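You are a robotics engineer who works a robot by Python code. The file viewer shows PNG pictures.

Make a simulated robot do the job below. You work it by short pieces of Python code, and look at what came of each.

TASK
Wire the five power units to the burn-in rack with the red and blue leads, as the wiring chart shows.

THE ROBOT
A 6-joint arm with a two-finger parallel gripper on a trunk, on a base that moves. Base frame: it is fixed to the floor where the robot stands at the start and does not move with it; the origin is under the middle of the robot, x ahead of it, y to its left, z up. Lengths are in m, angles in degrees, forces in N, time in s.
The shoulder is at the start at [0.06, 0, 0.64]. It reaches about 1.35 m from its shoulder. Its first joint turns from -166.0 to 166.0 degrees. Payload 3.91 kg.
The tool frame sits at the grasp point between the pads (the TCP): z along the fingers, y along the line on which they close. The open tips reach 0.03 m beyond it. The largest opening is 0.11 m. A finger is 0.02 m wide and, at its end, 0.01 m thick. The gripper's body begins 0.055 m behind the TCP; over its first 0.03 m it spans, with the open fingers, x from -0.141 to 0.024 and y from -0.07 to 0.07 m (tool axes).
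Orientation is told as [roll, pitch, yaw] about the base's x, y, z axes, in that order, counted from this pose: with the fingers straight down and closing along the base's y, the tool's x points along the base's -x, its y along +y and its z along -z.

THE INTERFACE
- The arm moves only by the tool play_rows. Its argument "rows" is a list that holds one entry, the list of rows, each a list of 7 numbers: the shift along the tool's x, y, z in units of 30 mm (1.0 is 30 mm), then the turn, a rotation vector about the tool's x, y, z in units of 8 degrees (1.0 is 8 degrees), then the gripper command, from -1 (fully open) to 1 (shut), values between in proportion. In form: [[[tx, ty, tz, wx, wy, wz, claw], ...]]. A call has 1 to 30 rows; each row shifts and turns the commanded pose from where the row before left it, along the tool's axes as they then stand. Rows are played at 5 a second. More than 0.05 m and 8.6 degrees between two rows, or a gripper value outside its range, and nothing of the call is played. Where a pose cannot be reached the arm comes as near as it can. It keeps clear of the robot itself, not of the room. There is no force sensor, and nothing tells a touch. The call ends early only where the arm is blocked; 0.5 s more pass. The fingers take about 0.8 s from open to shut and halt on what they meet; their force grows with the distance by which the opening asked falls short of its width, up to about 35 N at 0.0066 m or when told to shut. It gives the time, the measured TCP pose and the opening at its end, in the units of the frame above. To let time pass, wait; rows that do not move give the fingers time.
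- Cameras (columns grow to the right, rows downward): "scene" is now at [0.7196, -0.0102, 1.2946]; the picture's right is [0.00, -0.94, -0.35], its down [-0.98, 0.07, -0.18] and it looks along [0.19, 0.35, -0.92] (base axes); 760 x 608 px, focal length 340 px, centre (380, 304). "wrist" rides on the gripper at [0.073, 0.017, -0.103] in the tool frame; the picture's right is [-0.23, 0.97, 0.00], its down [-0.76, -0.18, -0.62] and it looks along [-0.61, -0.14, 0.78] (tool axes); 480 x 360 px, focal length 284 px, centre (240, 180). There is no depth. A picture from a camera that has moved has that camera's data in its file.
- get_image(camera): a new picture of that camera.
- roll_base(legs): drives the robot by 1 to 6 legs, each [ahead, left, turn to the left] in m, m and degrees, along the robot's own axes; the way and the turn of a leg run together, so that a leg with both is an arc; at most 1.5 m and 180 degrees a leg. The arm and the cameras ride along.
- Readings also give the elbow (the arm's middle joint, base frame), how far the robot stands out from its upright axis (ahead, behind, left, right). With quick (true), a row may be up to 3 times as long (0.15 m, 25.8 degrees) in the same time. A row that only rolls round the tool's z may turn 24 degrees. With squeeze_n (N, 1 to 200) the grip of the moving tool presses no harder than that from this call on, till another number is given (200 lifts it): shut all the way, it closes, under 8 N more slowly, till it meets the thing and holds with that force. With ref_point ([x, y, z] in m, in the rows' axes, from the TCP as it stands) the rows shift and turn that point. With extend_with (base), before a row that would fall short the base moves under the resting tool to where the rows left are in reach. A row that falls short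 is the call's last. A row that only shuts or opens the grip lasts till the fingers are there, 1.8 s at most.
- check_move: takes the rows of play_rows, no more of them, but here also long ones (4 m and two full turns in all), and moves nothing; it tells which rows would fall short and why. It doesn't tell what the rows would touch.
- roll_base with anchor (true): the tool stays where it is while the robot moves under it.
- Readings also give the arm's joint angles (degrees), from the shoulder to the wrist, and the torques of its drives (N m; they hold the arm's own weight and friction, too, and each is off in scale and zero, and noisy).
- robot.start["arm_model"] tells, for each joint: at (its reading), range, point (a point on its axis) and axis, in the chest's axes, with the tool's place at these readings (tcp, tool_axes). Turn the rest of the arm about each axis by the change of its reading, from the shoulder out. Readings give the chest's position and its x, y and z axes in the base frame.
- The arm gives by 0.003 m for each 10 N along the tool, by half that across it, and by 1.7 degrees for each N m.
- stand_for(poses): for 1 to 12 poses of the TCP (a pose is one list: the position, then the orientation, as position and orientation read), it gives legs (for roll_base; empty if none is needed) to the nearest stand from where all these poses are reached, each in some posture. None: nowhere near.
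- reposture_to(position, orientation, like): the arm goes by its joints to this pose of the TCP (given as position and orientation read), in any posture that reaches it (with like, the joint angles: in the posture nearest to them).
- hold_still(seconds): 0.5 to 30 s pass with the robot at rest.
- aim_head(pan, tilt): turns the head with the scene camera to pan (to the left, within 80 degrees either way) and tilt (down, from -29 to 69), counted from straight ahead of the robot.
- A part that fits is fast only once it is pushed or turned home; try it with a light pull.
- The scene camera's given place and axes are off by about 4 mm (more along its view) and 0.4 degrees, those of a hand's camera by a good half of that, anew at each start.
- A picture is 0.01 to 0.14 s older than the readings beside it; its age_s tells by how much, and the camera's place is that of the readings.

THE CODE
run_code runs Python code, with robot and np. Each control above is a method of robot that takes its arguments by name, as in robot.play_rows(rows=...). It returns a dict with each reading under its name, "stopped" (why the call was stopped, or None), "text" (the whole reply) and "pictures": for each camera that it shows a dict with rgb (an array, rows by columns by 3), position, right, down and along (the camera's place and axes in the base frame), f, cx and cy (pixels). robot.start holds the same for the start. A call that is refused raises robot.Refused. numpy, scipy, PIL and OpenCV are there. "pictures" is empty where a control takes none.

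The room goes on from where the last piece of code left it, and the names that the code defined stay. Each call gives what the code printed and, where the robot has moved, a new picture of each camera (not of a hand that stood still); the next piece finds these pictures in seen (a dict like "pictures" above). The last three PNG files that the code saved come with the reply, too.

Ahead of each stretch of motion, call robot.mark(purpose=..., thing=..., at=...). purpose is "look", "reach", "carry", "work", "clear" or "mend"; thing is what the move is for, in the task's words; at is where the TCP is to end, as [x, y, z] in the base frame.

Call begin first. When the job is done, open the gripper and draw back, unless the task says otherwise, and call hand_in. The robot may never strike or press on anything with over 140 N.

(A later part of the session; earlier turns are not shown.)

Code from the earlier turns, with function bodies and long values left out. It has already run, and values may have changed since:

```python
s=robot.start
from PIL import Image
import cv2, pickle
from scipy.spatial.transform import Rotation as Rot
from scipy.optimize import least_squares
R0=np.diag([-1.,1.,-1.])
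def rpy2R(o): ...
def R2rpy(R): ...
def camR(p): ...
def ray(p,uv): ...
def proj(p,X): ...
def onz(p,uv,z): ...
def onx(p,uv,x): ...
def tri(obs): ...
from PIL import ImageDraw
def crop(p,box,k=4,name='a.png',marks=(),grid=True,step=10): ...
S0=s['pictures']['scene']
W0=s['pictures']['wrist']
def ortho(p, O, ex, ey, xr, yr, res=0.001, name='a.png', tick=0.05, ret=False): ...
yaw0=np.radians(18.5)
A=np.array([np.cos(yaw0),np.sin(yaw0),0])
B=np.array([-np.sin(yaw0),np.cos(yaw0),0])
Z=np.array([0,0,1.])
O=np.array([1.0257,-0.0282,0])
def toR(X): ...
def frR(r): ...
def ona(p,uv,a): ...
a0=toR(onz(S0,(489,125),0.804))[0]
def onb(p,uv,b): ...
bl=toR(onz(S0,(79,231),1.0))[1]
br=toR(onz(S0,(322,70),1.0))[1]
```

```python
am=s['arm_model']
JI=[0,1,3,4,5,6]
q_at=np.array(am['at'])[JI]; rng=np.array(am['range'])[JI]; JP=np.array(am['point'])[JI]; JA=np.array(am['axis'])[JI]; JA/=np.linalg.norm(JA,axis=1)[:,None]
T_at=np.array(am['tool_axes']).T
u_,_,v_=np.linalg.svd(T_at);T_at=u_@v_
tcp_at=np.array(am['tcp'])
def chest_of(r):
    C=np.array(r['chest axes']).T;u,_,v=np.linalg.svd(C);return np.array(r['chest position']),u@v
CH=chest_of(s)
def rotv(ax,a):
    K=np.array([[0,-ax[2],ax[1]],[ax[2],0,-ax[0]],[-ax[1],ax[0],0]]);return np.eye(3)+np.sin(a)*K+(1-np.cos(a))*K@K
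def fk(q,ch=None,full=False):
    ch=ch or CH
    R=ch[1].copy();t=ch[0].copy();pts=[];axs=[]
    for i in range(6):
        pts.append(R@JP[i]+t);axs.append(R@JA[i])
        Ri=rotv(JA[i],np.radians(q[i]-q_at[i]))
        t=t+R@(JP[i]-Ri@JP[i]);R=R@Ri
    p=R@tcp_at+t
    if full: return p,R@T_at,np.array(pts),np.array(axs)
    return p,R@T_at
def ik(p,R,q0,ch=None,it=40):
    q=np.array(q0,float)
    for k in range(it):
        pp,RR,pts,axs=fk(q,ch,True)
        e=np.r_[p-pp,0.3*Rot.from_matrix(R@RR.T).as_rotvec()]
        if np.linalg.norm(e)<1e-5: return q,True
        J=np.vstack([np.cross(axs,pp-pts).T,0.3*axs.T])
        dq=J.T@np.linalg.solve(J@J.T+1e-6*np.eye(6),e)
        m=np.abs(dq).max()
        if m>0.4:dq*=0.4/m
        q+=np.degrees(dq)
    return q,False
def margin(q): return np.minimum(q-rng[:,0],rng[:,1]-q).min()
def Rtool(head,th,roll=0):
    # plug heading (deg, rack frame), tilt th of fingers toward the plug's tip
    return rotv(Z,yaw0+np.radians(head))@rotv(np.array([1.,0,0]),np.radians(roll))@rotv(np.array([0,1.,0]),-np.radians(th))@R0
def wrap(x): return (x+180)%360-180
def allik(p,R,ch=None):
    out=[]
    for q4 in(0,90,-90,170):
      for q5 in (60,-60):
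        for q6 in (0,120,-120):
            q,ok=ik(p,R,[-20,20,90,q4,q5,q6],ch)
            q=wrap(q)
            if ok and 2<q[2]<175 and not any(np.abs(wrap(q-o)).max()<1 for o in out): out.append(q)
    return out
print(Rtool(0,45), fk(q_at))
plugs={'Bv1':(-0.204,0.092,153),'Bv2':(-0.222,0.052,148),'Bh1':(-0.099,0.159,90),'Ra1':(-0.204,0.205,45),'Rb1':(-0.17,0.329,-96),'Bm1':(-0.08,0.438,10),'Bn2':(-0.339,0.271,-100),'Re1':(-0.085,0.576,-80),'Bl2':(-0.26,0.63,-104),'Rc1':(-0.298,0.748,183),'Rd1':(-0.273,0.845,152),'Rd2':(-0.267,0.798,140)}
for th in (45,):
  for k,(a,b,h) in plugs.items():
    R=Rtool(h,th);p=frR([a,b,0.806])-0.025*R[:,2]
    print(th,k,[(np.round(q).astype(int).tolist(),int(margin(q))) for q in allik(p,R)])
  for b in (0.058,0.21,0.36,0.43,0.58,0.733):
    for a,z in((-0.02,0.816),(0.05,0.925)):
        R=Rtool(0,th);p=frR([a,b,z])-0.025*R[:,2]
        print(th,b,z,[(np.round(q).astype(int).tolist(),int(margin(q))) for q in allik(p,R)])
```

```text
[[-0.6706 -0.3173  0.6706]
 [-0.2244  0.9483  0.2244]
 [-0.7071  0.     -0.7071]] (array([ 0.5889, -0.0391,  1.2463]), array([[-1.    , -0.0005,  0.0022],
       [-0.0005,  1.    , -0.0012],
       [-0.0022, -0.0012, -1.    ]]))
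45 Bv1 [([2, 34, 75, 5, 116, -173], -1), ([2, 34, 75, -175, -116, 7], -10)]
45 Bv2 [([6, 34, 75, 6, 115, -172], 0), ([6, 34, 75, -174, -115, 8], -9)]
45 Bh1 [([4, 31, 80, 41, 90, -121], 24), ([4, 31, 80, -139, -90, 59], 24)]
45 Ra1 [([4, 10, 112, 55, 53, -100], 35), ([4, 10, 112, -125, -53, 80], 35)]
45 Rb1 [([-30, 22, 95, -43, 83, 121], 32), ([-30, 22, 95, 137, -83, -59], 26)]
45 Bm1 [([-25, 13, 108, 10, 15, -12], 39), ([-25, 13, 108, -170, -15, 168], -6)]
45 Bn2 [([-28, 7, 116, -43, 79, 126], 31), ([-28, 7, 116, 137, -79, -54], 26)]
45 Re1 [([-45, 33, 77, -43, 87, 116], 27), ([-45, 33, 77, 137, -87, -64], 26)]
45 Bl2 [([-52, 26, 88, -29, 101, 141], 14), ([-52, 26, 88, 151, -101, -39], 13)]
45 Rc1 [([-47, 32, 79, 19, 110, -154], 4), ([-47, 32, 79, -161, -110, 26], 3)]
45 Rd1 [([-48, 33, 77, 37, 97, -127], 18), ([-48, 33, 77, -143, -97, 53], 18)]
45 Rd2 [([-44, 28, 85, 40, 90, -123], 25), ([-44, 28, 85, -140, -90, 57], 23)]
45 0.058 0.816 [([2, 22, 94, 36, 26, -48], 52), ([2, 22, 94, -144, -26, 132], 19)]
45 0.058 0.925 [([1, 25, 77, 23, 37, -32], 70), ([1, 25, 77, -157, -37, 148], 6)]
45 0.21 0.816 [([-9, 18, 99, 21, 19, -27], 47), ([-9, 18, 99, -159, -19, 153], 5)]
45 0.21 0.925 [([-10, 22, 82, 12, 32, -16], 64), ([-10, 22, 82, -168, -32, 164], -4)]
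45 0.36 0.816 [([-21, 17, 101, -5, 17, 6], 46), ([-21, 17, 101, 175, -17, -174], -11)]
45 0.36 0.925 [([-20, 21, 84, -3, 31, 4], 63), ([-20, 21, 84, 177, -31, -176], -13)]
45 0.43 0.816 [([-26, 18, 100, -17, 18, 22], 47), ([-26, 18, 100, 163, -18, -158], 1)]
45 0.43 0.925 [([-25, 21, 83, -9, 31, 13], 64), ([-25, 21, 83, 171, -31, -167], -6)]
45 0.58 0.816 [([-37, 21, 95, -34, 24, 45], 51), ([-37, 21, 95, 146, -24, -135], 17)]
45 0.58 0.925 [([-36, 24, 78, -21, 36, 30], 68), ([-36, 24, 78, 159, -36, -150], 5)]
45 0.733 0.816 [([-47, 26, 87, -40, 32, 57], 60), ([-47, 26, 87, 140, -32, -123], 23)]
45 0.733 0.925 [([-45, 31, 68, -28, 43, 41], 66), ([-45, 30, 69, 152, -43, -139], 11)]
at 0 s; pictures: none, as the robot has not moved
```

```python
from scipy.interpolate import PchipInterpolator
LOG=[]   # every reading with pictures
class St: pass
st=St()
st.x=np.r_[toR(np.array(s['position'])),-18.5,0,0]   # TCP a,b,z, heading, tilt, roll
st.p=np.array(s['position'],float); st.R=R0.copy(); st.g=-1.0; st.q=np.array(s['joint angles'])[JI]; st.r=s
def pose_of(x): return frR(x[:3]),Rtool(*x[3:6])
def op2g(w): return float(np.clip(1-2*w/0.11,-1,1))
def boxpts(xr,yr,zr,n=5):
    g=np.stack(np.meshgrid(np.linspace(*xr,n),np.linspace(*yr,n),np.linspace(*zr,n)),-1).reshape(-1,3);return g
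cyl=np.array([[0.055*np.cos(t),0.055*np.sin(t),z] for t in np.linspace(0,6.28,13) for z in np.linspace(-0.27,-0.1,6)])
PARTS={'body':boxpts((-0.141,0.024),(-0.07,0.07),(-0.10,-0.055),9),'cam':boxpts((0.055,0.098),(-0.01,0.045),(-0.135,-0.092),3),'wrist':cyl}
ZT=0.80
def sdbox(P,lo,hi):
    d=np.maximum(np.array(lo)-P,P-np.array(hi));return np.linalg.norm(np.maximum(d,0),axis=-1)+np.minimum(d.max(-1),0)
ENV={'table':((-0.37,-0.11,0.7),(0.4,1.5,ZT)),'units':((0,0.03,0.7),(0.08,0.77,0.85)),'rack':((0.07,0,0.7),(0.3,0.795,0.9935)),'chart':((0.10,0.175,0.99),(0.3,0.62,1.4)),'wall':((-2,-0.5,0),(1,-0.11,3)),'tray':((-0.35,0.9,0.7),(-0.05,1.4,0.84))}
def clear(p,R,w):
    parts=dict(PARTS);parts['fing']=np.vstack([boxpts((-0.01,0.01),(sg*w/2,sg*(w/2+0.01)),(-0.055,0.03),3) for sg in(1,-1)])
    out={}
    for k,P in parts.items():
        Q=toR(p+P@R.T)
        for e,(lo,hi) in ENV.items(): out[k+'-'+e]=sdbox(Q,lo,hi).min()
    return out
def plan(wps,v=0.04,w=7.5,gs=None,blend=0.03,ramp=3.0,vend=None):
    """wps: TCP states; corner-rounded path, eased at both ends. gs: gripper value at each waypoint"""
    X=np.vstack([st.x]+[np.array(k,float) for k in wps])
    G=np.r_[st.g,gs if gs is not None else [st.g]*len(wps)]
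    X=np.c_[X,G]
    def cost(D): return np.maximum(np.maximum(np.linalg.norm(D[:,:3],axis=1)/v,np.linalg.norm(D[:,3:6],axis=1)/w),np.abs(D[:,6])/0.6)
    L=np.maximum(cost(np.diff(X,axis=0)),1e-6);pts=[X[0]]
    for i in range(1,len(X)-1):
        c=min(blend/v,0.45*L[i-1],0.45*L[i]) if np.isscalar(blend) else min(blend[i-1]/v,0.9*L[i-1],0.9*L[i])
        a_=X[i]+(X[i-1]-X[i])*c/L[i-1];b_=X[i]+(X[i+1]-X[i])*c/L[i]
        for t in np.linspace(0,1,12): pts.append((1-t)**2*a_+2*t*(1-t)*X[i]+t*t*b_)
    pts.append(X[-1]);pts=np.array(pts)
    S=np.r_[0,np.cumsum(cost(np.diff(pts,axis=0))+1e-9)];T=S[-1]
    # trapezoid in rows
    ra=ramp if T>ramp else np.sqrt(T*ramp); vm=min(1,T/ra); tt=T/vm+ra
    n=max(1,int(np.ceil(tt-1e-6)));ts=np.linspace(0,tt,n+1)[1:]
    ss=np.where(ts<ra,0.5*vm*ts**2/ra,np.where(ts>tt-ra,T-0.5*vm*(tt-ts)**2/ra,vm*(ts-ra/2)))
    return np.stack([np.interp(ss,S,pts[:,j]) for j in range(7)],1)
def rows_of(path):
    p,R=st.p.copy(),st.R.copy();rows=[]
    for x in path:
        p2,R2=pose_of(x)
        rows.append([float(k) for k in np.r_[R.T@(p2-p)/0.03,np.degrees(Rot.from_matrix(R.T@R2).as_rotvec())/8,np.clip(x[6],-1,1)]]);p,R=p2,R2
    return rows
def check(path,verbose=True):
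    q=st.q.copy();mm=1e9;dq=0;cl={};j5=1e9
    for x in path:
        p,R=pose_of(x);q2,ok=ik(p,R,q)
        if not ok: print('IK fail',x)
        dq=max(dq,np.abs(q2-q).max());q=q2;mm=min(mm,margin(q));j5=min(j5,abs(q[4]))
        for k,d in clear(p,R,(1-x[6])*0.055).items(): cl[k]=min(cl.get(k,9),d)
    if verbose: print('rows',len(path),'jmargin %.1f'%mm,'maxdq %.1f'%dq,'min|j5| %.0f'%j5,'q',np.round(q),{k:round(d,4) for k,d in cl.items() if d<0.03})
    return mm,dq,cl
def note(r,pics=None,tag=''):
    st.r=r;st.q=np.array(r['joint angles'])[JI]
    LOG.append({'r':{k:v for k,v in r.items() if k!='pictures'},'pics':pics if pics is not None else r.get('pictures',{}),'x':st.x.copy(),'p':st.p.copy(),'R':st.R.copy(),'g':st.g,'tag':tag})
    return len(LOG)-1
def report(r):
    e=toR(np.array(r['position']))-toR(st.p);eo=np.degrees(Rot.from_matrix(rpy2R(r['orientation'])@st.R.T).as_rotvec())
    print('#%d t=%.1f stop=%s err mm(a,b,z)'%(len(LOG)-1,r['time'],r['stopped']),np.round(e*1000,2),'deg',np.round([eo@A,eo@B,eo[2]],2),'open',r['opening'],'tq',r['joint torques'])
def play(path,tag='',**kw):
    for i in range(0,len(path),30):
        seg=path[i:i+30]
        r=robot.play_rows(rows=[rows_of(seg)],**kw)
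        st.x=seg[-1][:6].copy();st.g=float(seg[-1][6]);st.p,st.R=pose_of(st.x)
        note(r,tag=tag);report(r)
        if r['stopped']: print(r['text']);break
    return r
def mark(purpose,thing,x): robot.mark(purpose=purpose,thing=thing,at=[round(float(k),4) for k in frR(np.array(x[:3]))])
note(s,tag='start')
xl=[-0.27,0.38,1.12,0,45,0]
path=plan([xl]);check(path)
mark('look','the wiring chart',xl)
r=play(path,'look');print(r['text']);print(r['pictures'].keys())
```

```text
rows 11 jmargin 8.0 maxdq 8.4 min|j5| 44 q [-24. -10. 101.  -5.  44.   8.] {}
#1 t=3.2 stop=None err mm(a,b,z) [-0.64  2.12 -0.5 ] deg [-0.21  0.1   0.09] open 0.1098 tq [0.2, -16.38, -0.33, -21.93, -0.09, -1.11, 0.07]
time: 3.2
position: [0.6478, 0.2483, 1.1195]
orientation: [-0.3, -44.9, 18.8]
opening: 0.1098
joint angles: [-24.3, -10.0, 0.0, 101.1, -6.1, 44.2, 8.3]
joint torques: [0.2, -16.38, -0.33, -21.93, -0.09, -1.11, 0.07]
elbow: [0.01, -0.0242, 1.2303]
joints allow a turn about the tool's z of: [160.0, -180.0]
robot x, y, heading: [0.0015, -0.0006, 0.0]
stands out: [0.713, 0.305, 0.32, 0.305]
chest position: [0.0614, 0.0013, 0.6396]
chest axes: [[1.0, 0.0, -0.0021], [0.0, 1.0, -0.0005], [0.0021, 0.0005, 1.0]]
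head pan, tilt: [20.7, -11.2]
dict_keys([])
at 3 s; pictures: scene, wrist
```

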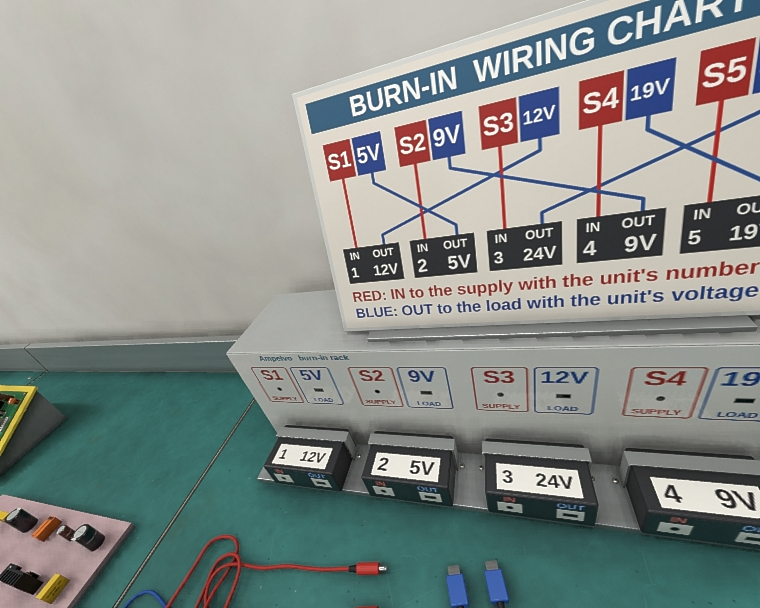

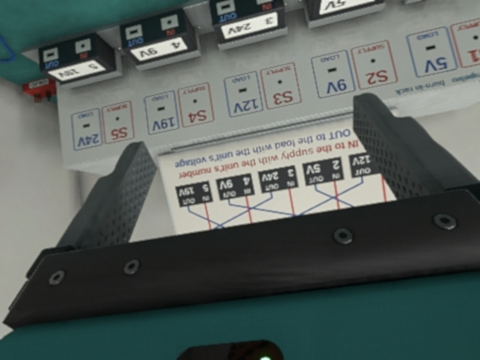

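```python
LOG[1]['pics']={k:dict(v) for k,v in seen.items()}
print({k:{a:b for a,b in v.items() if a!='rgb'} for k,v in seen.items()})
r=robot.aim_head(pan=0,tilt=45)
print(r['text'])
g=robot.get_image(camera='scene');print(g.keys(), g['text'])
```

```text
{'scene': {'position': array([0.6895, 0.2942, 1.2457]), 'right': array([ 0.5338, -0.8091, -0.246 ]), 'down': array([-0.5579, -0.1183, -0.8215]), 'along': array([ 0.6355,  0.5757, -0.5145]), 'f': 340.2, 'cx': 380.0, 'cy': 304.0, 'age_s': 0.044}, 'wrist': {'position': array([0.524 , 0.2255, 1.143 ]), 'right': array([-0.1584,  0.9749,  0.1561]), 'down': array([ 0.1499, -0.1326,  0.9798]), 'along': array([ 0.9759,  0.1786, -0.1251]), 'f': 284.5, 'cx': 240.0, 'cy': 180.0, 'age_s': 0.032}}
time: 4.7
position: [0.6479, 0.2483, 1.1194]
orientation: [-0.3, -44.9, 18.8]
opening: 0.1098
joint angles: [-24.3, -10.0, 0.0, 101.1, -6.1, 44.2, 8.3]
joint torques: [-0.43, -16.2, -0.44, -21.66, -0.19, -1.11, 0.11]
elbow: [0.01, -0.0242, 1.2303]
robot x, y, heading: [0.0015, -0.0006, 0.0]
stands out: [0.695, 0.305, 0.319, 0.305]
chest position: [0.0615, 0.0013, 0.6396]
chest axes: [[1.0, 0.0, -0.0021], [0.0, 1.0, -0.0005], [0.0021, 0.0005, 1.0]]
head pan, tilt: [5.6, 29.7]
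cut short: leg 1
dict_keys(['stopped', 'text', 'taken', 'pictures']) taken
at 5 s; pictures: scene, wrist
```

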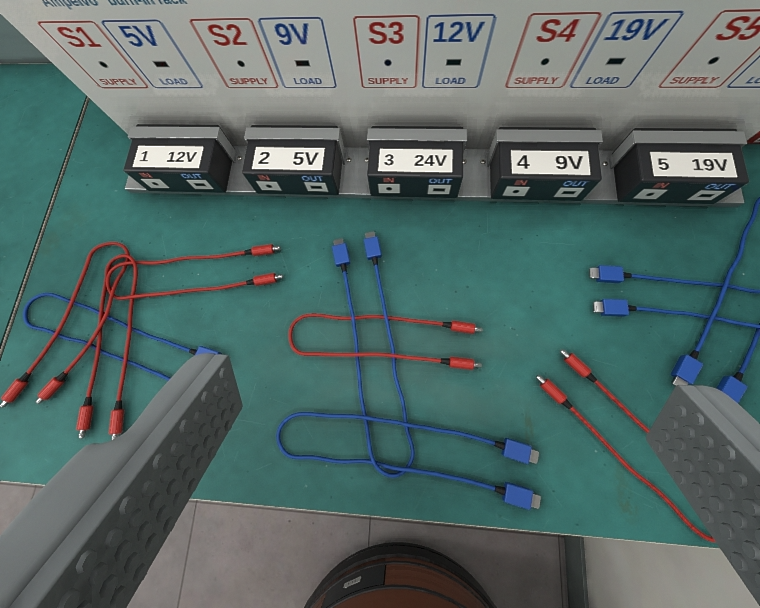

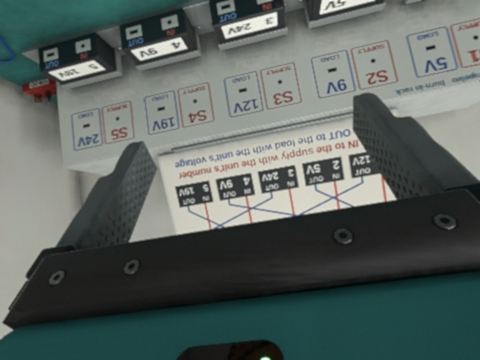

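```python
note(r,{k:dict(v) for k,v in seen.items()},'look2')
for L in LOG:
    rr=L['r'];Rt=rpy2R(rr['orientation']);pt=np.array(rr['position'])
    for c,p in L['pics'].items(): print(c,Rt.T@(p['position']-pt), np.round(Rot.from_matrix(Rt.T@camR(p)).as_rotvec(degrees=True),2),(Rt.T@camR(p))[:,2])
    pf,Rf=fk(np.array(rr['joint angles'])[JI],chest_of(rr)); print(' fk',Rt.T@(pf-pt),Rot.from_matrix(Rt.T@Rf).as_rotvec(degrees=True))
print(g['pictures']['scene']['position'],seen['scene']['position'],r['stopped'])
S2=seen['scene'];W2=seen['wrist']
crop(S2,(0,0,380,304),4,'a.png',step=20)
crop(S2,(380,0,760,304),4,'b.png',step=20)
crop(S2,(0,220,380,520),4,'c.png',step=20)
```

```text
scene [-0.127   0.031  -0.0503] [ -7.53 -24.67 -86.62] [-0.1925  0.3467  0.918 ]
wrist [ 0.073   0.0174 -0.1041] [-27.3  -34.33  98.73] [-0.6046 -0.14    0.7842]
 fk [ 0.0036  0.0022 -0.0018] [ 0.0043  0.0067 -0.0663]
scene [-0.1275  0.0297 -0.0512] [ -7.37 -24.68 -86.61] [-0.1944  0.345   0.9183]
wrist [ 0.0716  0.0178 -0.1047] [-27.4  -34.52  98.71] [-0.6069 -0.1413  0.7821]
 fk [-0.0003  0.0019 -0.0048] [ 0.0946 -0.142  -0.005 ]
scene [-0.0618  0.0088 -0.0393] [-27.6   19.12 -89.12] [0.4958 0.0836 0.8644]
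wrist [ 0.0716  0.0178 -0.1047] [-27.38 -34.52  98.71] [-0.6067 -0.1414  0.7823]
 fk [-0.0004  0.0019 -0.0048] [ 0.0946 -0.142  -0.005 ]
[0.6602 0.262  1.1908] [0.6602 0.262  1.1908] None
at 5 s; pictures: a.png, b.png, c.png
```

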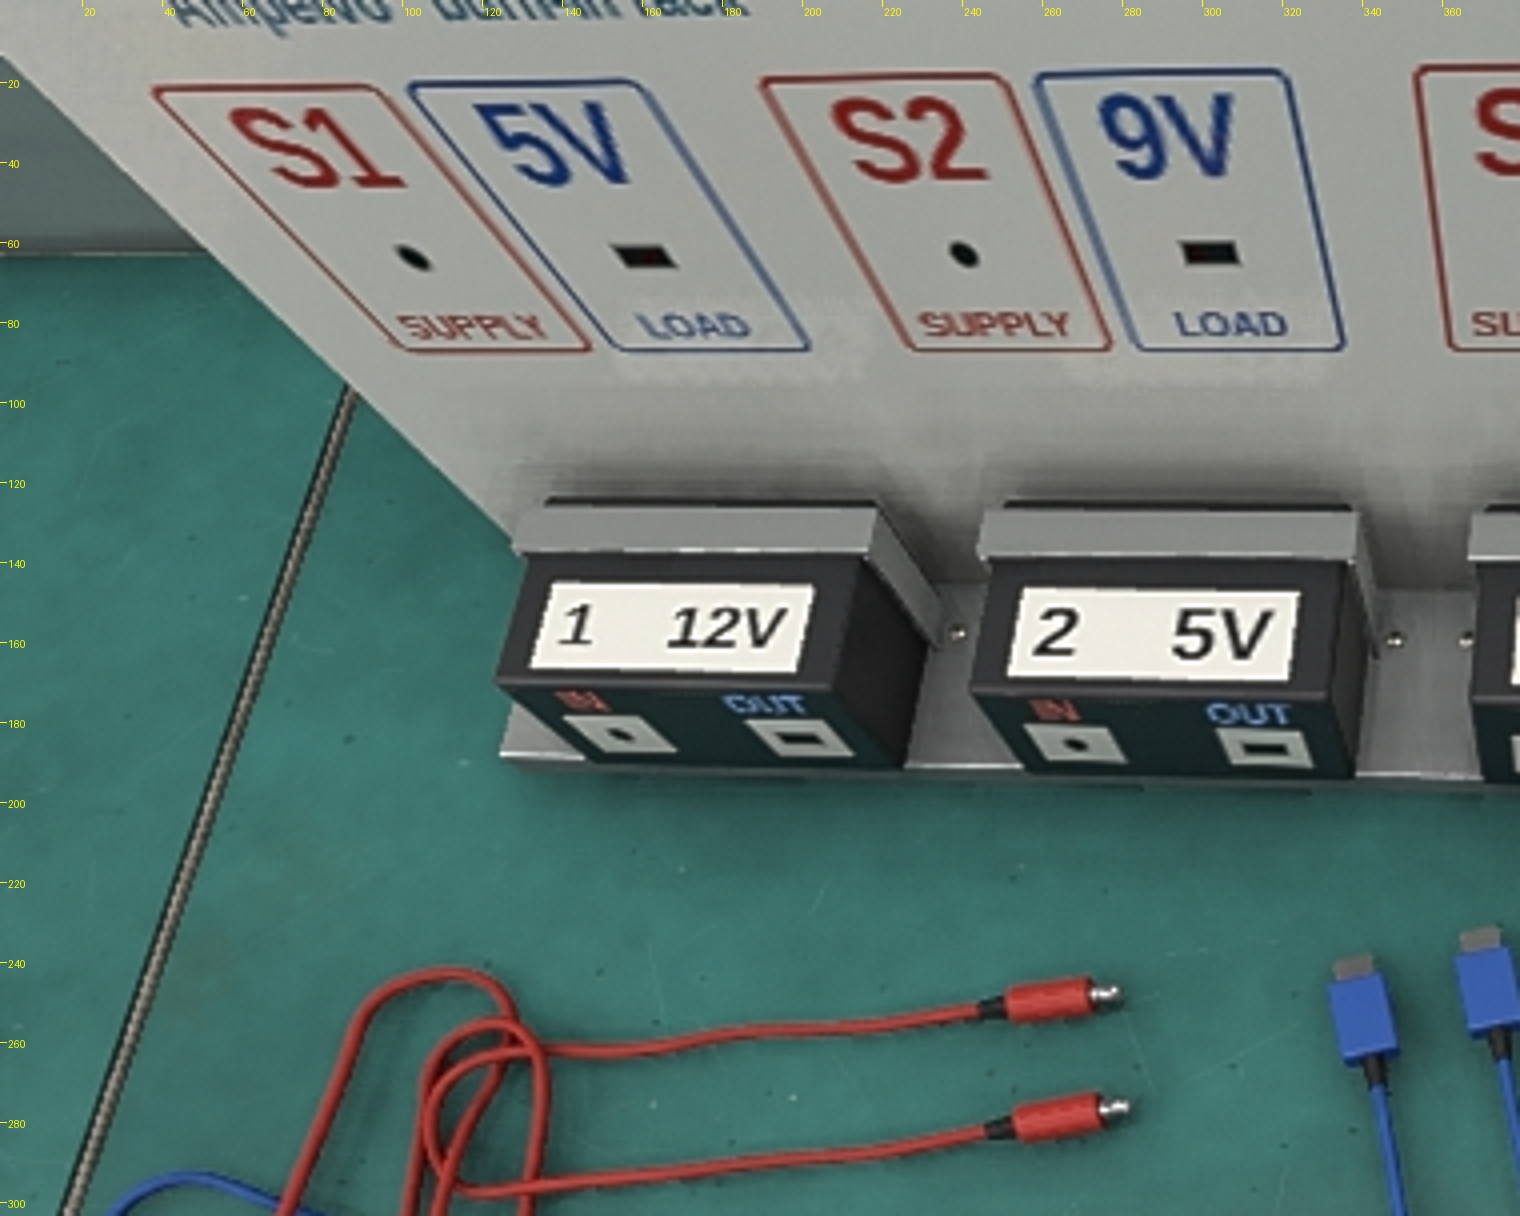

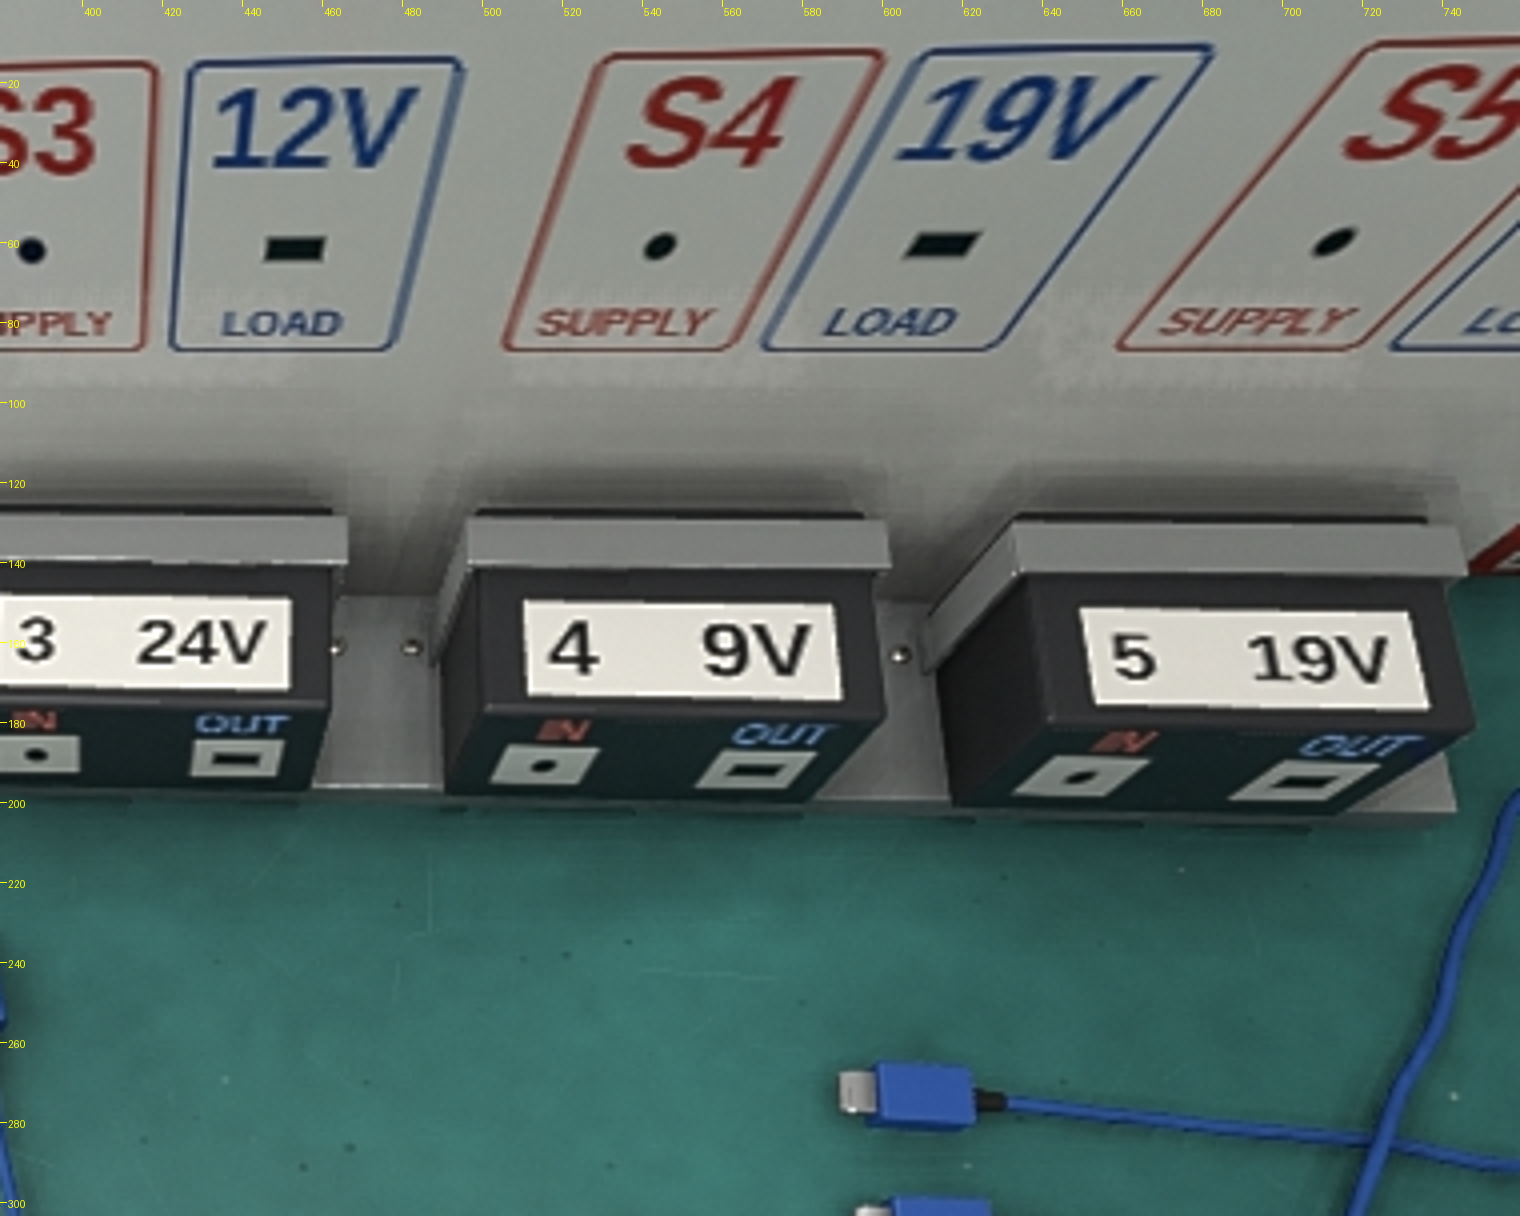

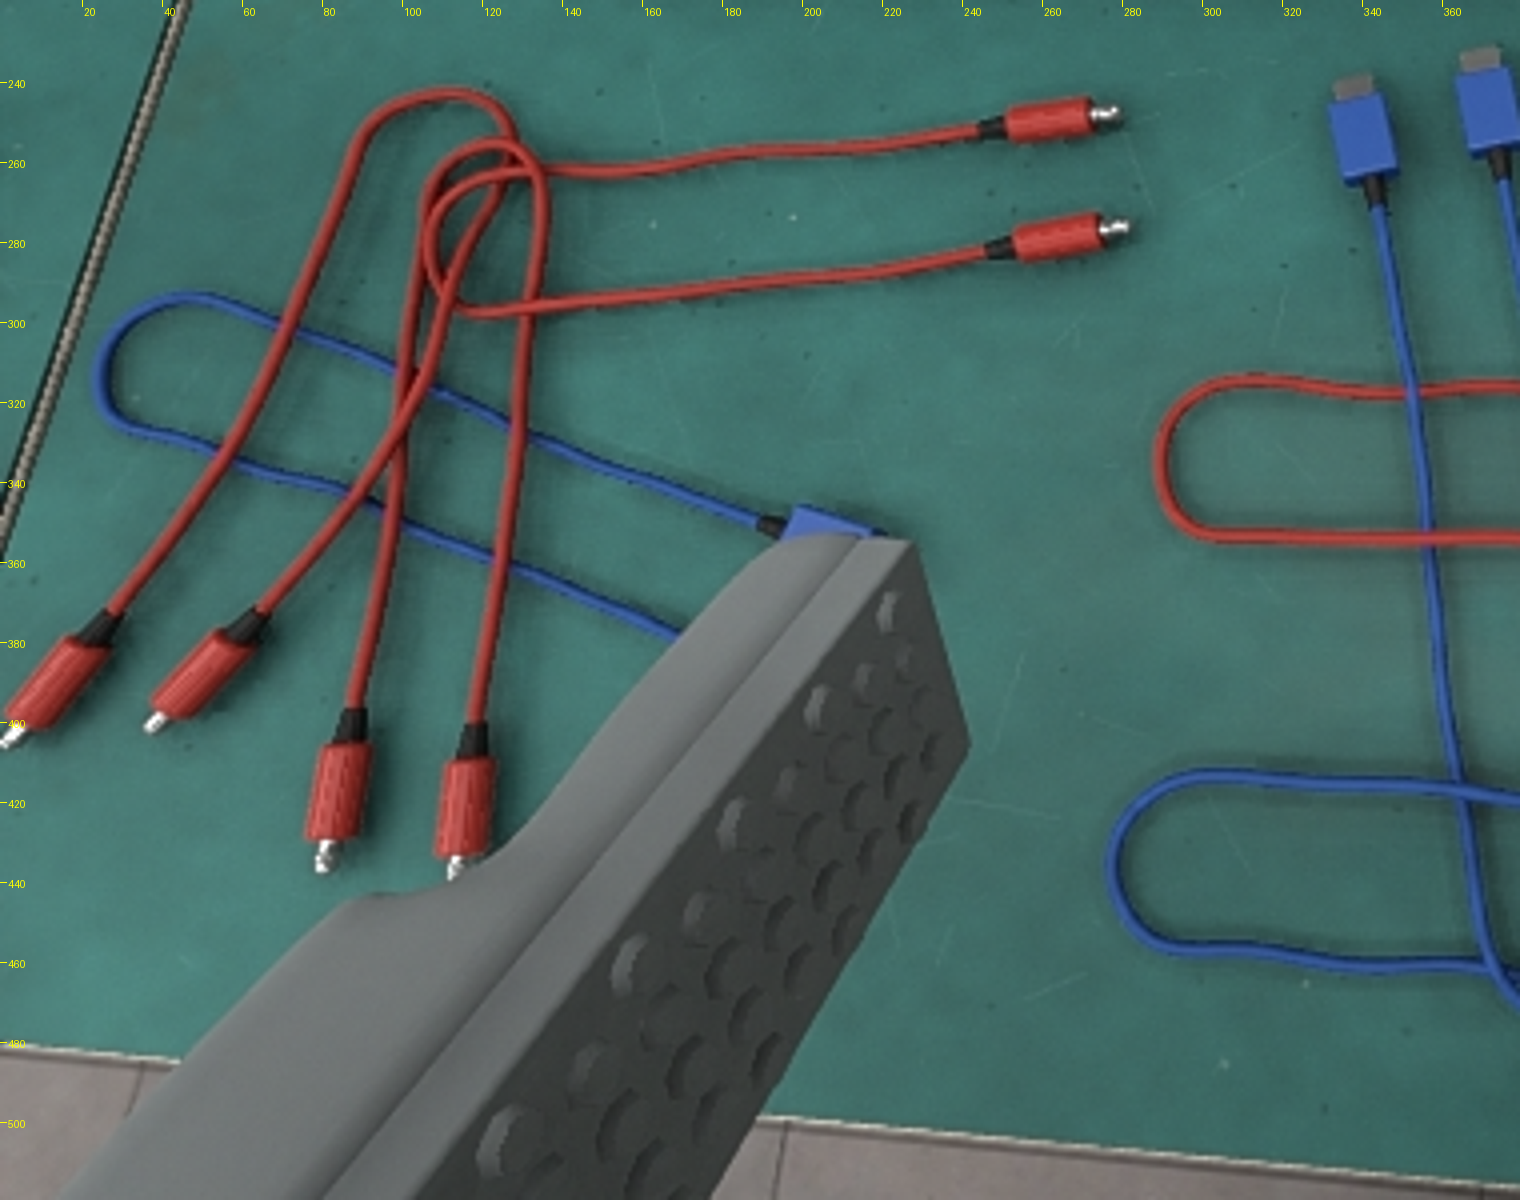

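```python
from scipy import ndimage as ndi
UP=['24V','S5','19V','S4','12V','S3','9V','S2','5V','S1']
LO=['5OUT','5IN','4OUT','4IN','3OUT','3IN','2OUT','2IN','1OUT','1IN']
SK={}
for i in range(5):
    SK[UP[2*i]]=np.array([0.0703,0.0577+0.1527*i,0.925]);SK[UP[2*i+1]]=np.array([0.0703,0.1228+0.1527*i,0.925])
    SK[LO[2*i]]=np.array([-0.004,0.059+0.1527*i,0.821]);SK[LO[2*i+1]]=np.array([-0.004,0.121+0.1527*i,0.821])
def isblue(k): return k.endswith('V') or k.endswith('OUT')
def patch(p,C,ex,ey,hw,hh,res):
    xs=np.arange(-hw,hw+res/2,res);ys=np.arange(hh,-hh-res/2,-res)
    P=C+xs[None,:,None]*ex+ys[:,None,None]*ey
    uv=proj(p,P).astype(np.float32)
    ok=(uv[...,0]>=1)&(uv[...,0]<p['rgb'].shape[1]-2)&(uv[...,1]>=1)&(uv[...,1]<p['rgb'].shape[0]-2)&(((P-p['position'])@camR(p))[...,2]>0.01)
    return cv2.remap(p['rgb'].astype(np.float32),uv[...,0],uv[...,1],cv2.INTER_LINEAR),ok,xs,ys
def find_sock(p,k,search=0.012,dbg=None,C=None):
    C=frR(SK[k]) if C is None else C
    res=0.00025
    im,ok,xs,ys=patch(p,C,-B,Z,0.016+search,0.012+search,res)
    g=im.mean(-1)
    # template: hole in a light field
    tx=np.arange(-0.011,0.0111,res);ty=np.arange(-0.0075,0.0076,res)
    TX,TY=np.meshgrid(tx,ty)
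    T=1.-(((np.abs(TX)<0.007)&(np.abs(TY)<0.003)) if isblue(k) else (np.hypot(TX,TY)<0.0035))
    T=cv2.GaussianBlur(T.astype(np.float32),(0,0),3)
    m=cv2.matchTemplate(g.astype(np.float32),T,cv2.TM_CCOEFF_NORMED)
    okm=ndi.minimum_filter(ok,size=T.shape,mode='constant')[T.shape[0]//2:T.shape[0]//2+m.shape[0],T.shape[1]//2:T.shape[1]//2+m.shape[1]]
    cx=xs[T.shape[1]//2:T.shape[1]//2+m.shape[1]];cy=ys[T.shape[0]//2:T.shape[0]//2+m.shape[0]]
    m[~okm]=-1;m[:,np.abs(cx)>search]=-1;m[np.abs(cy)>search]=-1
    i,j=np.unravel_index(m.argmax(),m.shape);sc=m[i,j]
    if sc<0.6 or i in(0,m.shape[0]-1) or j in (0,m.shape[1]-1): return None
    def sub(a,b,c):
        d=a-2*b+c; return 0 if (min(a,c)<-.9 or d>=0) else 0.5*(a-c)/d
    x=cx[j]+res*sub(m[i,j-1],sc,m[i,j+1]);y=cy[i]-res*sub(m[i-1,j],sc,m[i+1,j])
    X=C-x*B+y*Z
    if dbg is not None:
        t=np.clip(patch(p,X,-B,Z,0.016,0.012,res)[0],0,255).astype(np.uint8).copy()
        cv2.drawMarker(t,(t.shape[1]//2,t.shape[0]//2),(255,0,255),cv2.MARKER_CROSS,8);cv2.putText(t,'%s %.2f'%(k,sc),(2,10),0,0.35,(255,255,0));dbg.append(t)
    return proj(p,X),float(sc),toR(X)
def sheet(ims,n=10,name='a.png'):
    h=max(i.shape[0] for i in ims);w=max(i.shape[1] for i in ims);R_=(len(ims)+n-1)//n
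    o=np.zeros((R_*(h+2),min(n,len(ims))*(w+2),3),np.uint8)
    for k,i in enumerate(ims): o[k//n*(h+2):k//n*(h+2)+i.shape[0],k%n*(w+2):k%n*(w+2)+i.shape[1]]=i
    Image.fromarray(o).save(name)
OBS=[];dbg=[]
for fi,c in [(0,'scene'),(0,'wrist'),(1,'scene'),(1,'wrist'),(2,'scene')]:
    for k in SK:
        o=find_sock(LOG[fi]['pics'][c],k,dbg=dbg)
        if o: OBS.append((fi,c,k,o[0],o[1]));print(fi,c,k,np.round(o[1],2),np.round((o[2]-SK[k])*1000,1)[1:],end=' | ')
    print()
sheet(dbg,12)
```

```text
0 scene 24V 0.99 [ 0. -0.] | 0 scene S5 0.99 [0.1 0.2] | 0 scene 5OUT 0.97 [0.8 0.6] | 0 scene 5IN 0.95 [-0.   0.7] | 0 scene 19V 0.99 [-0.3  0.1] | 0 scene S4 0.99 [-0.3  0.1] | 0 scene 4OUT 0.97 [0.7 0.5] | 0 scene 4IN 0.95 [-0.1  0.7] | 0 scene 12V 0.99 [-0.6  0.1] | 0 scene S3 0.99 [-0.6  0.2] | 0 scene 3OUT 0.96 [0.9 0.4] | 0 scene 3IN 0.93 [-0.1  0.6] | 0 scene 9V 0.98 [-0.8  0.1] | 0 scene S2 0.97 [-0.8  0.4] | 0 scene 2OUT 0.93 [1.5 0.4] | 0 scene 2IN 0.88 [0.4 0.8] | 0 scene 5V 0.97 [-0.8  0.1] | 0 scene S1 0.97 [-0.6  0.3] | 0 scene 1OUT 0.9 [2.1 0.4] | 0 scene 1IN 0.8 [1.3 0.6] | 
0 wrist 5OUT 0.83 [1.9 4.2] | 0 wrist 5IN 0.79 [0.3 4.3] | 0 wrist 4OUT 0.87 [0.2 3.1] | 0 wrist 3OUT 0.9 [-1.   2.3] | 
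1 scene 19V 0.75 [-0.8 -4.3] | 1 scene S4 0.99 [-3.8 -4.1] | 1 scene 4IN 0.98 [-4.7 -5.4] | 1 scene 12V 0.99 [-4.  -4.1] | 1 scene S3 0.99 [-3.6 -4.1] | 1 scene 3OUT 0.98 [-3.3 -5.9] | 1 scene 3IN 0.98 [-3.5 -6. ] | 1 scene 9V 0.99 [-3.3 -4.1] | 1 scene S2 0.99 [-2.4 -4. ] | 1 scene 2OUT 0.97 [-1.4 -6.5] | 1 scene 2IN 0.97 [-1.1 -6.6] | 1 scene 5V 0.98 [-1.6 -4.2] | 1 scene S1 0.99 [-0.5 -3.9] | 1 scene 1OUT 0.97 [ 1.7 -7.1] | 1 scene 1IN 0.96 [ 2.4 -7.2] | 
1 wrist 24V 0.97 [4.8 6.4] | 1 wrist S5 0.98 [3.3 6.3] | 1 wrist 5OUT 0.96 [ 4.5 10.2] | 1 wrist 5IN 0.96 [ 2.2 10. ] | 1 wrist 19V 0.97 [1.1 5.9] | 1 wrist S4 0.98 [0.1 5.8] | 1 wrist 4OUT 0.97 [1.  9.3] | 1 wrist 4IN 0.96 [-0.8  9. ] | 1 wrist 12V 0.97 [-1.5  5.4] | 1 wrist S3 0.98 [-2.1  5.3] | 1 wrist 3OUT 0.73 [-2.2 10. ] | 1 wrist 9V 0.97 [-3.2  4.9] | 1 wrist S2 0.98 [-3.6  4.8] | 1 wrist 5V 0.98 [-4.3  4.3] | 
2 scene S5 0.99 [-5.8 -1.6] | 2 scene 5OUT 0.99 [-6.7 -2.3] | 2 scene 5IN 0.98 [-7.3 -2.4] | 2 scene 19V 1.0 [-5.9 -1.6] | 2 scene S4 1.0 [-5.5 -1.5] | 2 scene 4OUT 0.99 [-6.  -2.5] | 2 scene 4IN 0.98 [-6.3 -2.7] | 2 scene 12V 1.0 [-5.3 -1.5] | 2 scene S3 0.99 [-4.7 -1.3] | 2 scene 3OUT 0.98 [-4.5 -2.8] | 2 scene 3IN 0.99 [-4.5 -2.8] | 2 scene 9V 0.99 [-4.2 -1.4] | 2 scene S2 0.99 [-3.3 -1.2] | 2 scene 2OUT 0.98 [-2.3 -3.2] | 2 scene 2IN 0.97 [-2.  -3.1] | 2 scene 5V 1.0 [-2.4 -1.2] | 2 scene S1 0.99 [-1.3 -1. ] | 2 scene 1OUT 0.98 [ 0.6 -3.3] | 2 scene 1IN 0.97 [ 1.2 -3.4] |
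at 5 s; pictures: a.png
```

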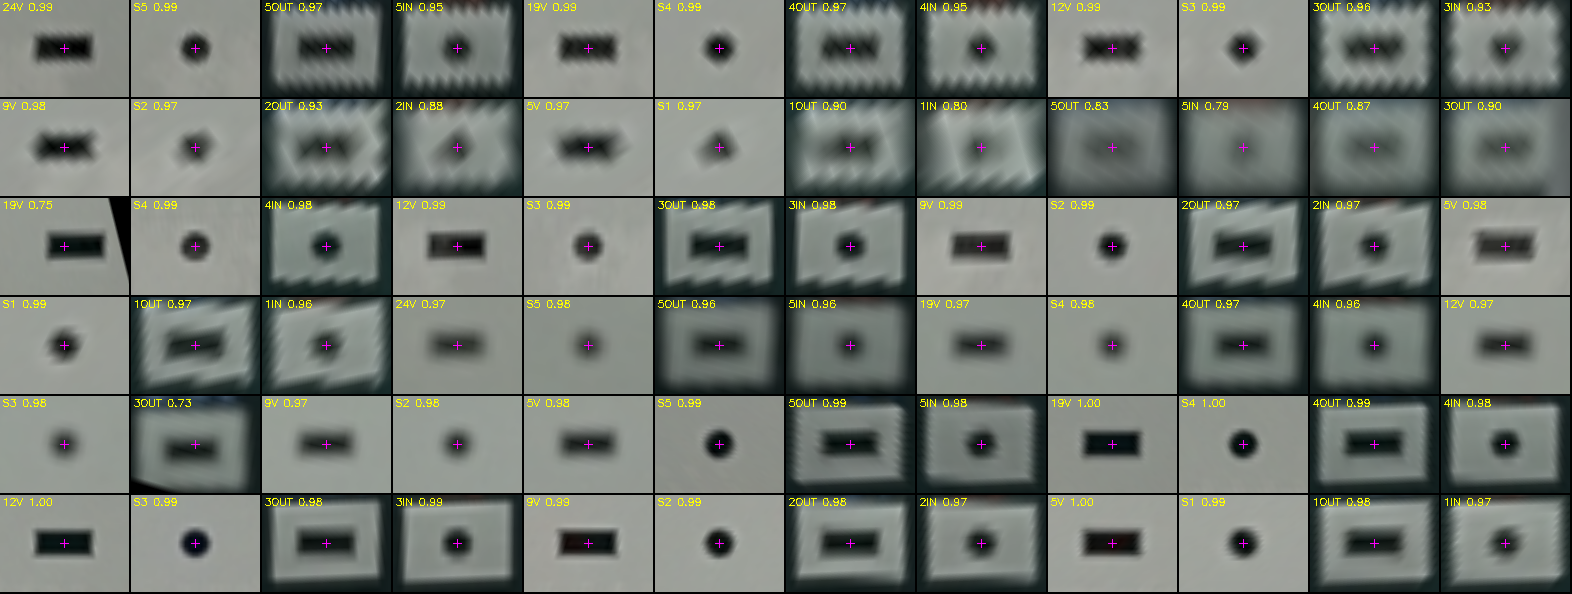

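```python
def gam(rgb,g=0.6): return (255*(rgb/255.)**g).astype(np.uint8)
def fingc(w): return np.array([[-0.01,w/2,0.03],[0.01,w/2,0.03],[-0.01,-w/2,0.03],[0.01,-w/2,0.03]])
rr=LOG[2]['r'];Rt=rpy2R(rr['orientation']);pt=np.array(rr['position'])
F=pt+fingc(0.1098)@Rt.T
print(proj(S2,F),proj(W2,F))
ims=[crop(S2,(195,340,265,420),8,None,marks=proj(S2,F)),crop(S2,(635,370,705,450),8,None,marks=proj(S2,F)),
crop(gam(W2['rgb']),(110,125,180,205),8,None,marks=proj(W2,F)),crop(gam(W0['rgb']),(335,80,405,160),8,None,marks=proj(W2,F))]
sheet([np.array(i) for i in ims],2)
```

```text
[[230.8101 336.6496]
 [245.7294 392.8735]
 [677.138  362.4141]
 [644.4802 421.5289]] [[344.0074 126.0832]
 [343.8083  89.7898]
 [149.9938 164.6434]
 [134.4299 135.0909]]
at 5 s; pictures: a.png
```

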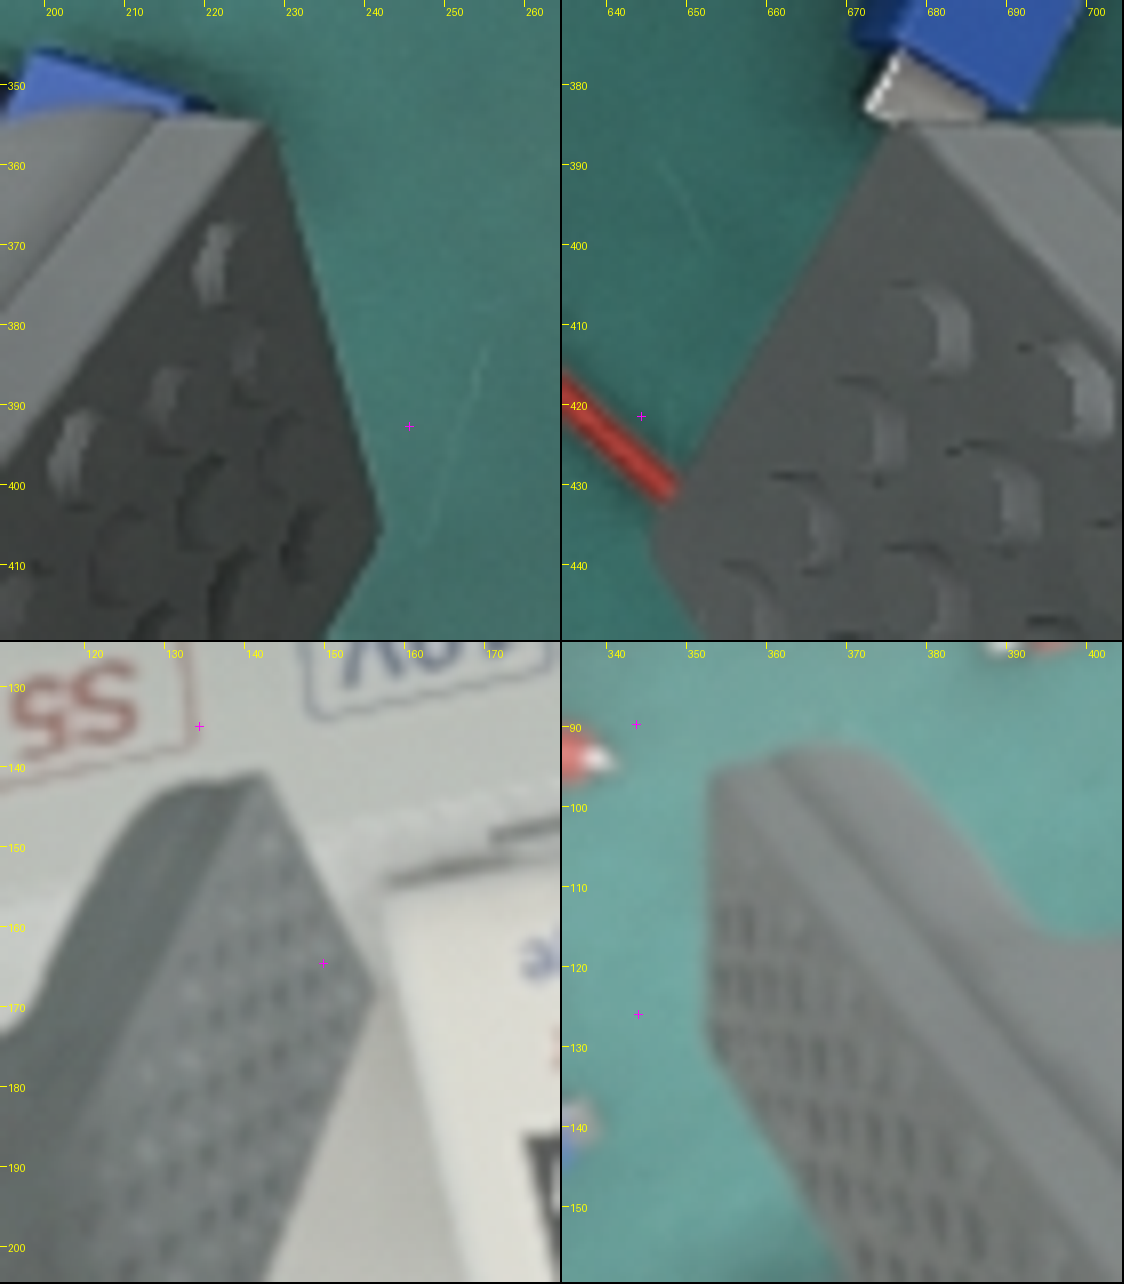

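```python
OBS=[o for o in OBS if not((o[0],o[1],o[2]) in[(1,'scene','19V'),(1,'wrist','3OUT')])]
FOB=[('scene',0.1098,[(227.7,354.6),(242.4,405.6),(676.6,384.4),(645.0,437.0)]),('wrist',0.1098,[(352.2,129.5),(352.6,95.5),(156.6,168.0),(142.2,140.3)])]
def ex(v): return Rot.from_rotvec(v).as_matrix()
def lg(R): return Rot.from_matrix(R).as_rotvec()
def comp(T,U): return (T[0]+T[1]@U[0],T[1]@U[1])
def inv(T): return (-T[1].T@T[0],T[1].T)
def dT(v): return (np.array(v[:3]),ex(v[3:6]))
def Tread(L): return (np.array(L['r']['position']),rpy2R(L['r']['orientation']))
def Tcam(p): return (np.array(p['position']),camR(p))
def cfg(fi,c): return 'wrist' if c=='wrist' else ('s0' if fi<2 else 's1')
EN0={'wrist':comp(inv(Tread(LOG[0])),Tcam(W0)),'s0':comp(inv(Tread(LOG[0])),Tcam(S0)),'s1':comp(inv(Tread(LOG[2])),Tcam(S2))}
INTR={'scene':(340.2,380.,304.),'wrist':(284.5,240.,180.)}
def pj(T,c,X):
    f,cx,cy=INTR[c];v=(np.asarray(X)-T[0])@T[1];return np.stack([cx+f*v[...,0]/v[...,2],cy+f*v[...,1]/v[...,2]],-1)
KS=UP+LO
def rackpts(v,dv):
    # v: dyaw, a_up, a_lo, z_up, z_lo, pitch, b24, bS5, b5out, b5in ; in the rack frame
    P={}
    for i in range(5):
        P[UP[2*i]]=[v[1],v[6]+v[5]*i,v[3]];P[UP[2*i+1]]=[v[1],v[7]+v[5]*i,v[3]]
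        P[LO[2*i]]=[v[2]+dv[i,0],v[8]+v[5]*i+dv[i,1],v[4]];P[LO[2*i+1]]=[v[2]+dv[i,0],v[9]+v[5]*i+dv[i,1],v[4]]
    Rz=rotv(Z,v[0]);c=np.array([0,0.4,0])
    return {k:Rz@(np.array(x)-c)+c for k,x in P.items()}
RV0=np.array([0,0.0703,-0.004,0.925,0.821,0.1527,0.0577,0.1228,0.059,0.121])
class Cal: pass
cal=Cal()
def run_ba(frames,verbose=True):
    n=len(frames);idx={f:i for i,f in enumerate(frames)}
    G={}
    for o in OBS:
        if o[0] in idx: G.setdefault((o[0],o[1]),[]).append(o)
    TR={f:Tread(LOG[f]) for f in frames}
    TC={(f,c):Tcam(p) for f in frames for c,p in LOG[f]['pics'].items() if not(f==2 and c=='wrist')}
    def unpack(x):
        EN={k:comp(EN0[k],dT(x[6*i:6*i+6])) for i,k in enumerate(['wrist','s0','s1'])}
        dl={'wrist':x[18:24],'s0':x[24:30],'s1':x[24:30]}
        E={k:comp(EN[k],dT(dl[k])) for k in EN}
        T={f:(TR[f][0]+x[53+6*i:56+6*i],ex(x[56+6*i:59+6*i])@TR[f][1]) for f,i in idx.items()}
        return EN,E,rackpts(RV0+x[30:40],x[40:50].reshape(5,2)),T
    sp,so=0.0006,np.radians(0.12)
    def res(x,parts=False):
        EN,E,P,T=unpack(x);r=[];px=[]
        r+=[x[18:21]/0.0025,x[21:24]/np.radians(.3),x[24:27]/0.005,x[27:30]/np.radians(.45),x[40:50]/0.0003,x[50:53]/np.array([0.002,0.001,0.0005])]
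        r.append((EN['wrist'][0]-np.array([0.073,0.017,-0.103]))/0.0004)
        for f,i in idx.items():
            if f==2:
                r+=[(T[2][0]-T[1][0])/0.00005,lg(T[2][1]@T[1][1].T)/0.0001]
            else: r+=[x[53+6*i:56+6*i]/sp,x[56+6*i:59+6*i]/so]
        for (f,c),Tc in TC.items():
            M=comp(T[f],EN[cfg(f,c)]);r+=[(M[0]-Tc[0])/sp,lg(M[1]@Tc[1].T)/so]
        for (f,c),os_ in G.items():
            e=pj(comp(T[f],E[cfg(f,c)]),c,frR(np.array([P[o[2]] for o in os_])))-np.array([o[3] for o in os_]);px.append(((f,c),e));r.append(e.ravel()/0.12)
        for c,w,uv in FOB:
            hx,tz=0.009+x[50],0.03+x[51];hy=w/2+x[52]
            e=pj(E[cfg(9,c)],c,np.array([[-hx,hy,tz],[hx,hy,tz],[-hx,-hy,tz],[hx,-hy,tz]]))-np.array(uv);px.append((('fing',c),e));r.append(e.ravel()/0.4)
        if parts: return px
        return np.concatenate(r)
    x0=np.zeros(53+6*n)
    sol=least_squares(res,x0,x_scale=1e-3,loss='soft_l1',f_scale=3,max_nfev=40)
    x=sol.x;cal.EN,cal.E,P,cal.T=unpack(x);cal.x=x;cal.P=P
    sd=np.sqrt(np.diag(np.linalg.inv(sol.jac.T@sol.jac)))
    if verbose:
        print('cost',sol.cost,[(k,round(float(np.sqrt((e**2).mean())),2)) for k,e in res(x,True)])
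        print('dw',np.round(x[18:21]*1e3,2),np.round(np.degrees(x[21:24]),2),'ds',np.round(x[24:27]*1e3,2),np.round(np.degrees(x[27:30]),2))
        print('rack yaw',np.degrees(x[30]),(RV0+x[30:40])[1:],'sd',np.round(sd[30:40]*1e3,2));print('units',np.round(x[40:50]*1e3,2),'fing',np.round(x[50:53]*1e3,2),np.round(sd[50:53]*1e3,2))
        for k in cal.E: print(k,cal.E[k][0])
        for f,i in idx.items(): print(f,'vs read',np.round(x[53+6*i:56+6*i]*1e3,2),'vs cmd(a,b,z)',np.round((toR(cal.T[f][0])-toR(LOG[f]['p']))*1e3,2),np.round(np.degrees(np.array([A,B,Z])@lg(cal.T[f][1]@LOG[f]['R'].T)),2))
    return sol
sol=run_ba([0,1,2])
```

```text
cost 29.351942917518933 [((0, 'scene'), 0.06), ((0, 'wrist'), 0.1), ((1, 'scene'), 0.04), ((1, 'wrist'), 0.06), ((2, 'scene'), 0.05), (('fing', 'scene'), 0.21), (('fing', 'wrist'), 0.28)]
dw [-3.34 -0.17 -3.11] [-0.1   0.02  0.03] ds [ 0.01 -4.58 -1.09] [-0.37  0.14 -0.23]
rack yaw 0.4073369338115604 [ 0.0651 -0.0096  0.9303  0.8301  0.1501  0.0576  0.1218  0.0597  0.1199] sd [1.29 1.12 1.22 1.13 1.11 0.26 0.71 0.66 0.72 0.67]
units [ 0.01 -0.05 -0.02 -0.05 -0.01  0.   -0.02  0.03  0.03  0.06] fing [ 0.49 -0.4   0.89] [0.07 0.7  0.18]
wrist [ 0.0755  0.0144 -0.1057]
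s0 [-0.1315  0.0295 -0.052 ]
s1 [-0.0665  0.0091 -0.0374]
0 vs read [-0.34  0.59  0.48] vs cmd(a,b,z) [-0.14  0.66  0.48] [-0.05  0.01  0.07]
1 vs read [-0.15 -0.26  0.52] vs cmd(a,b,z) [-0.87  1.92  0.02] [-0.24  0.06  0.06]
2 vs read [-0.24 -0.29  0.6 ] vs cmd(a,b,z) [-0.86  1.9   0.  ] [-0.24  0.06  0.06]
at 5 s; pictures: none, as the robot has not moved
```

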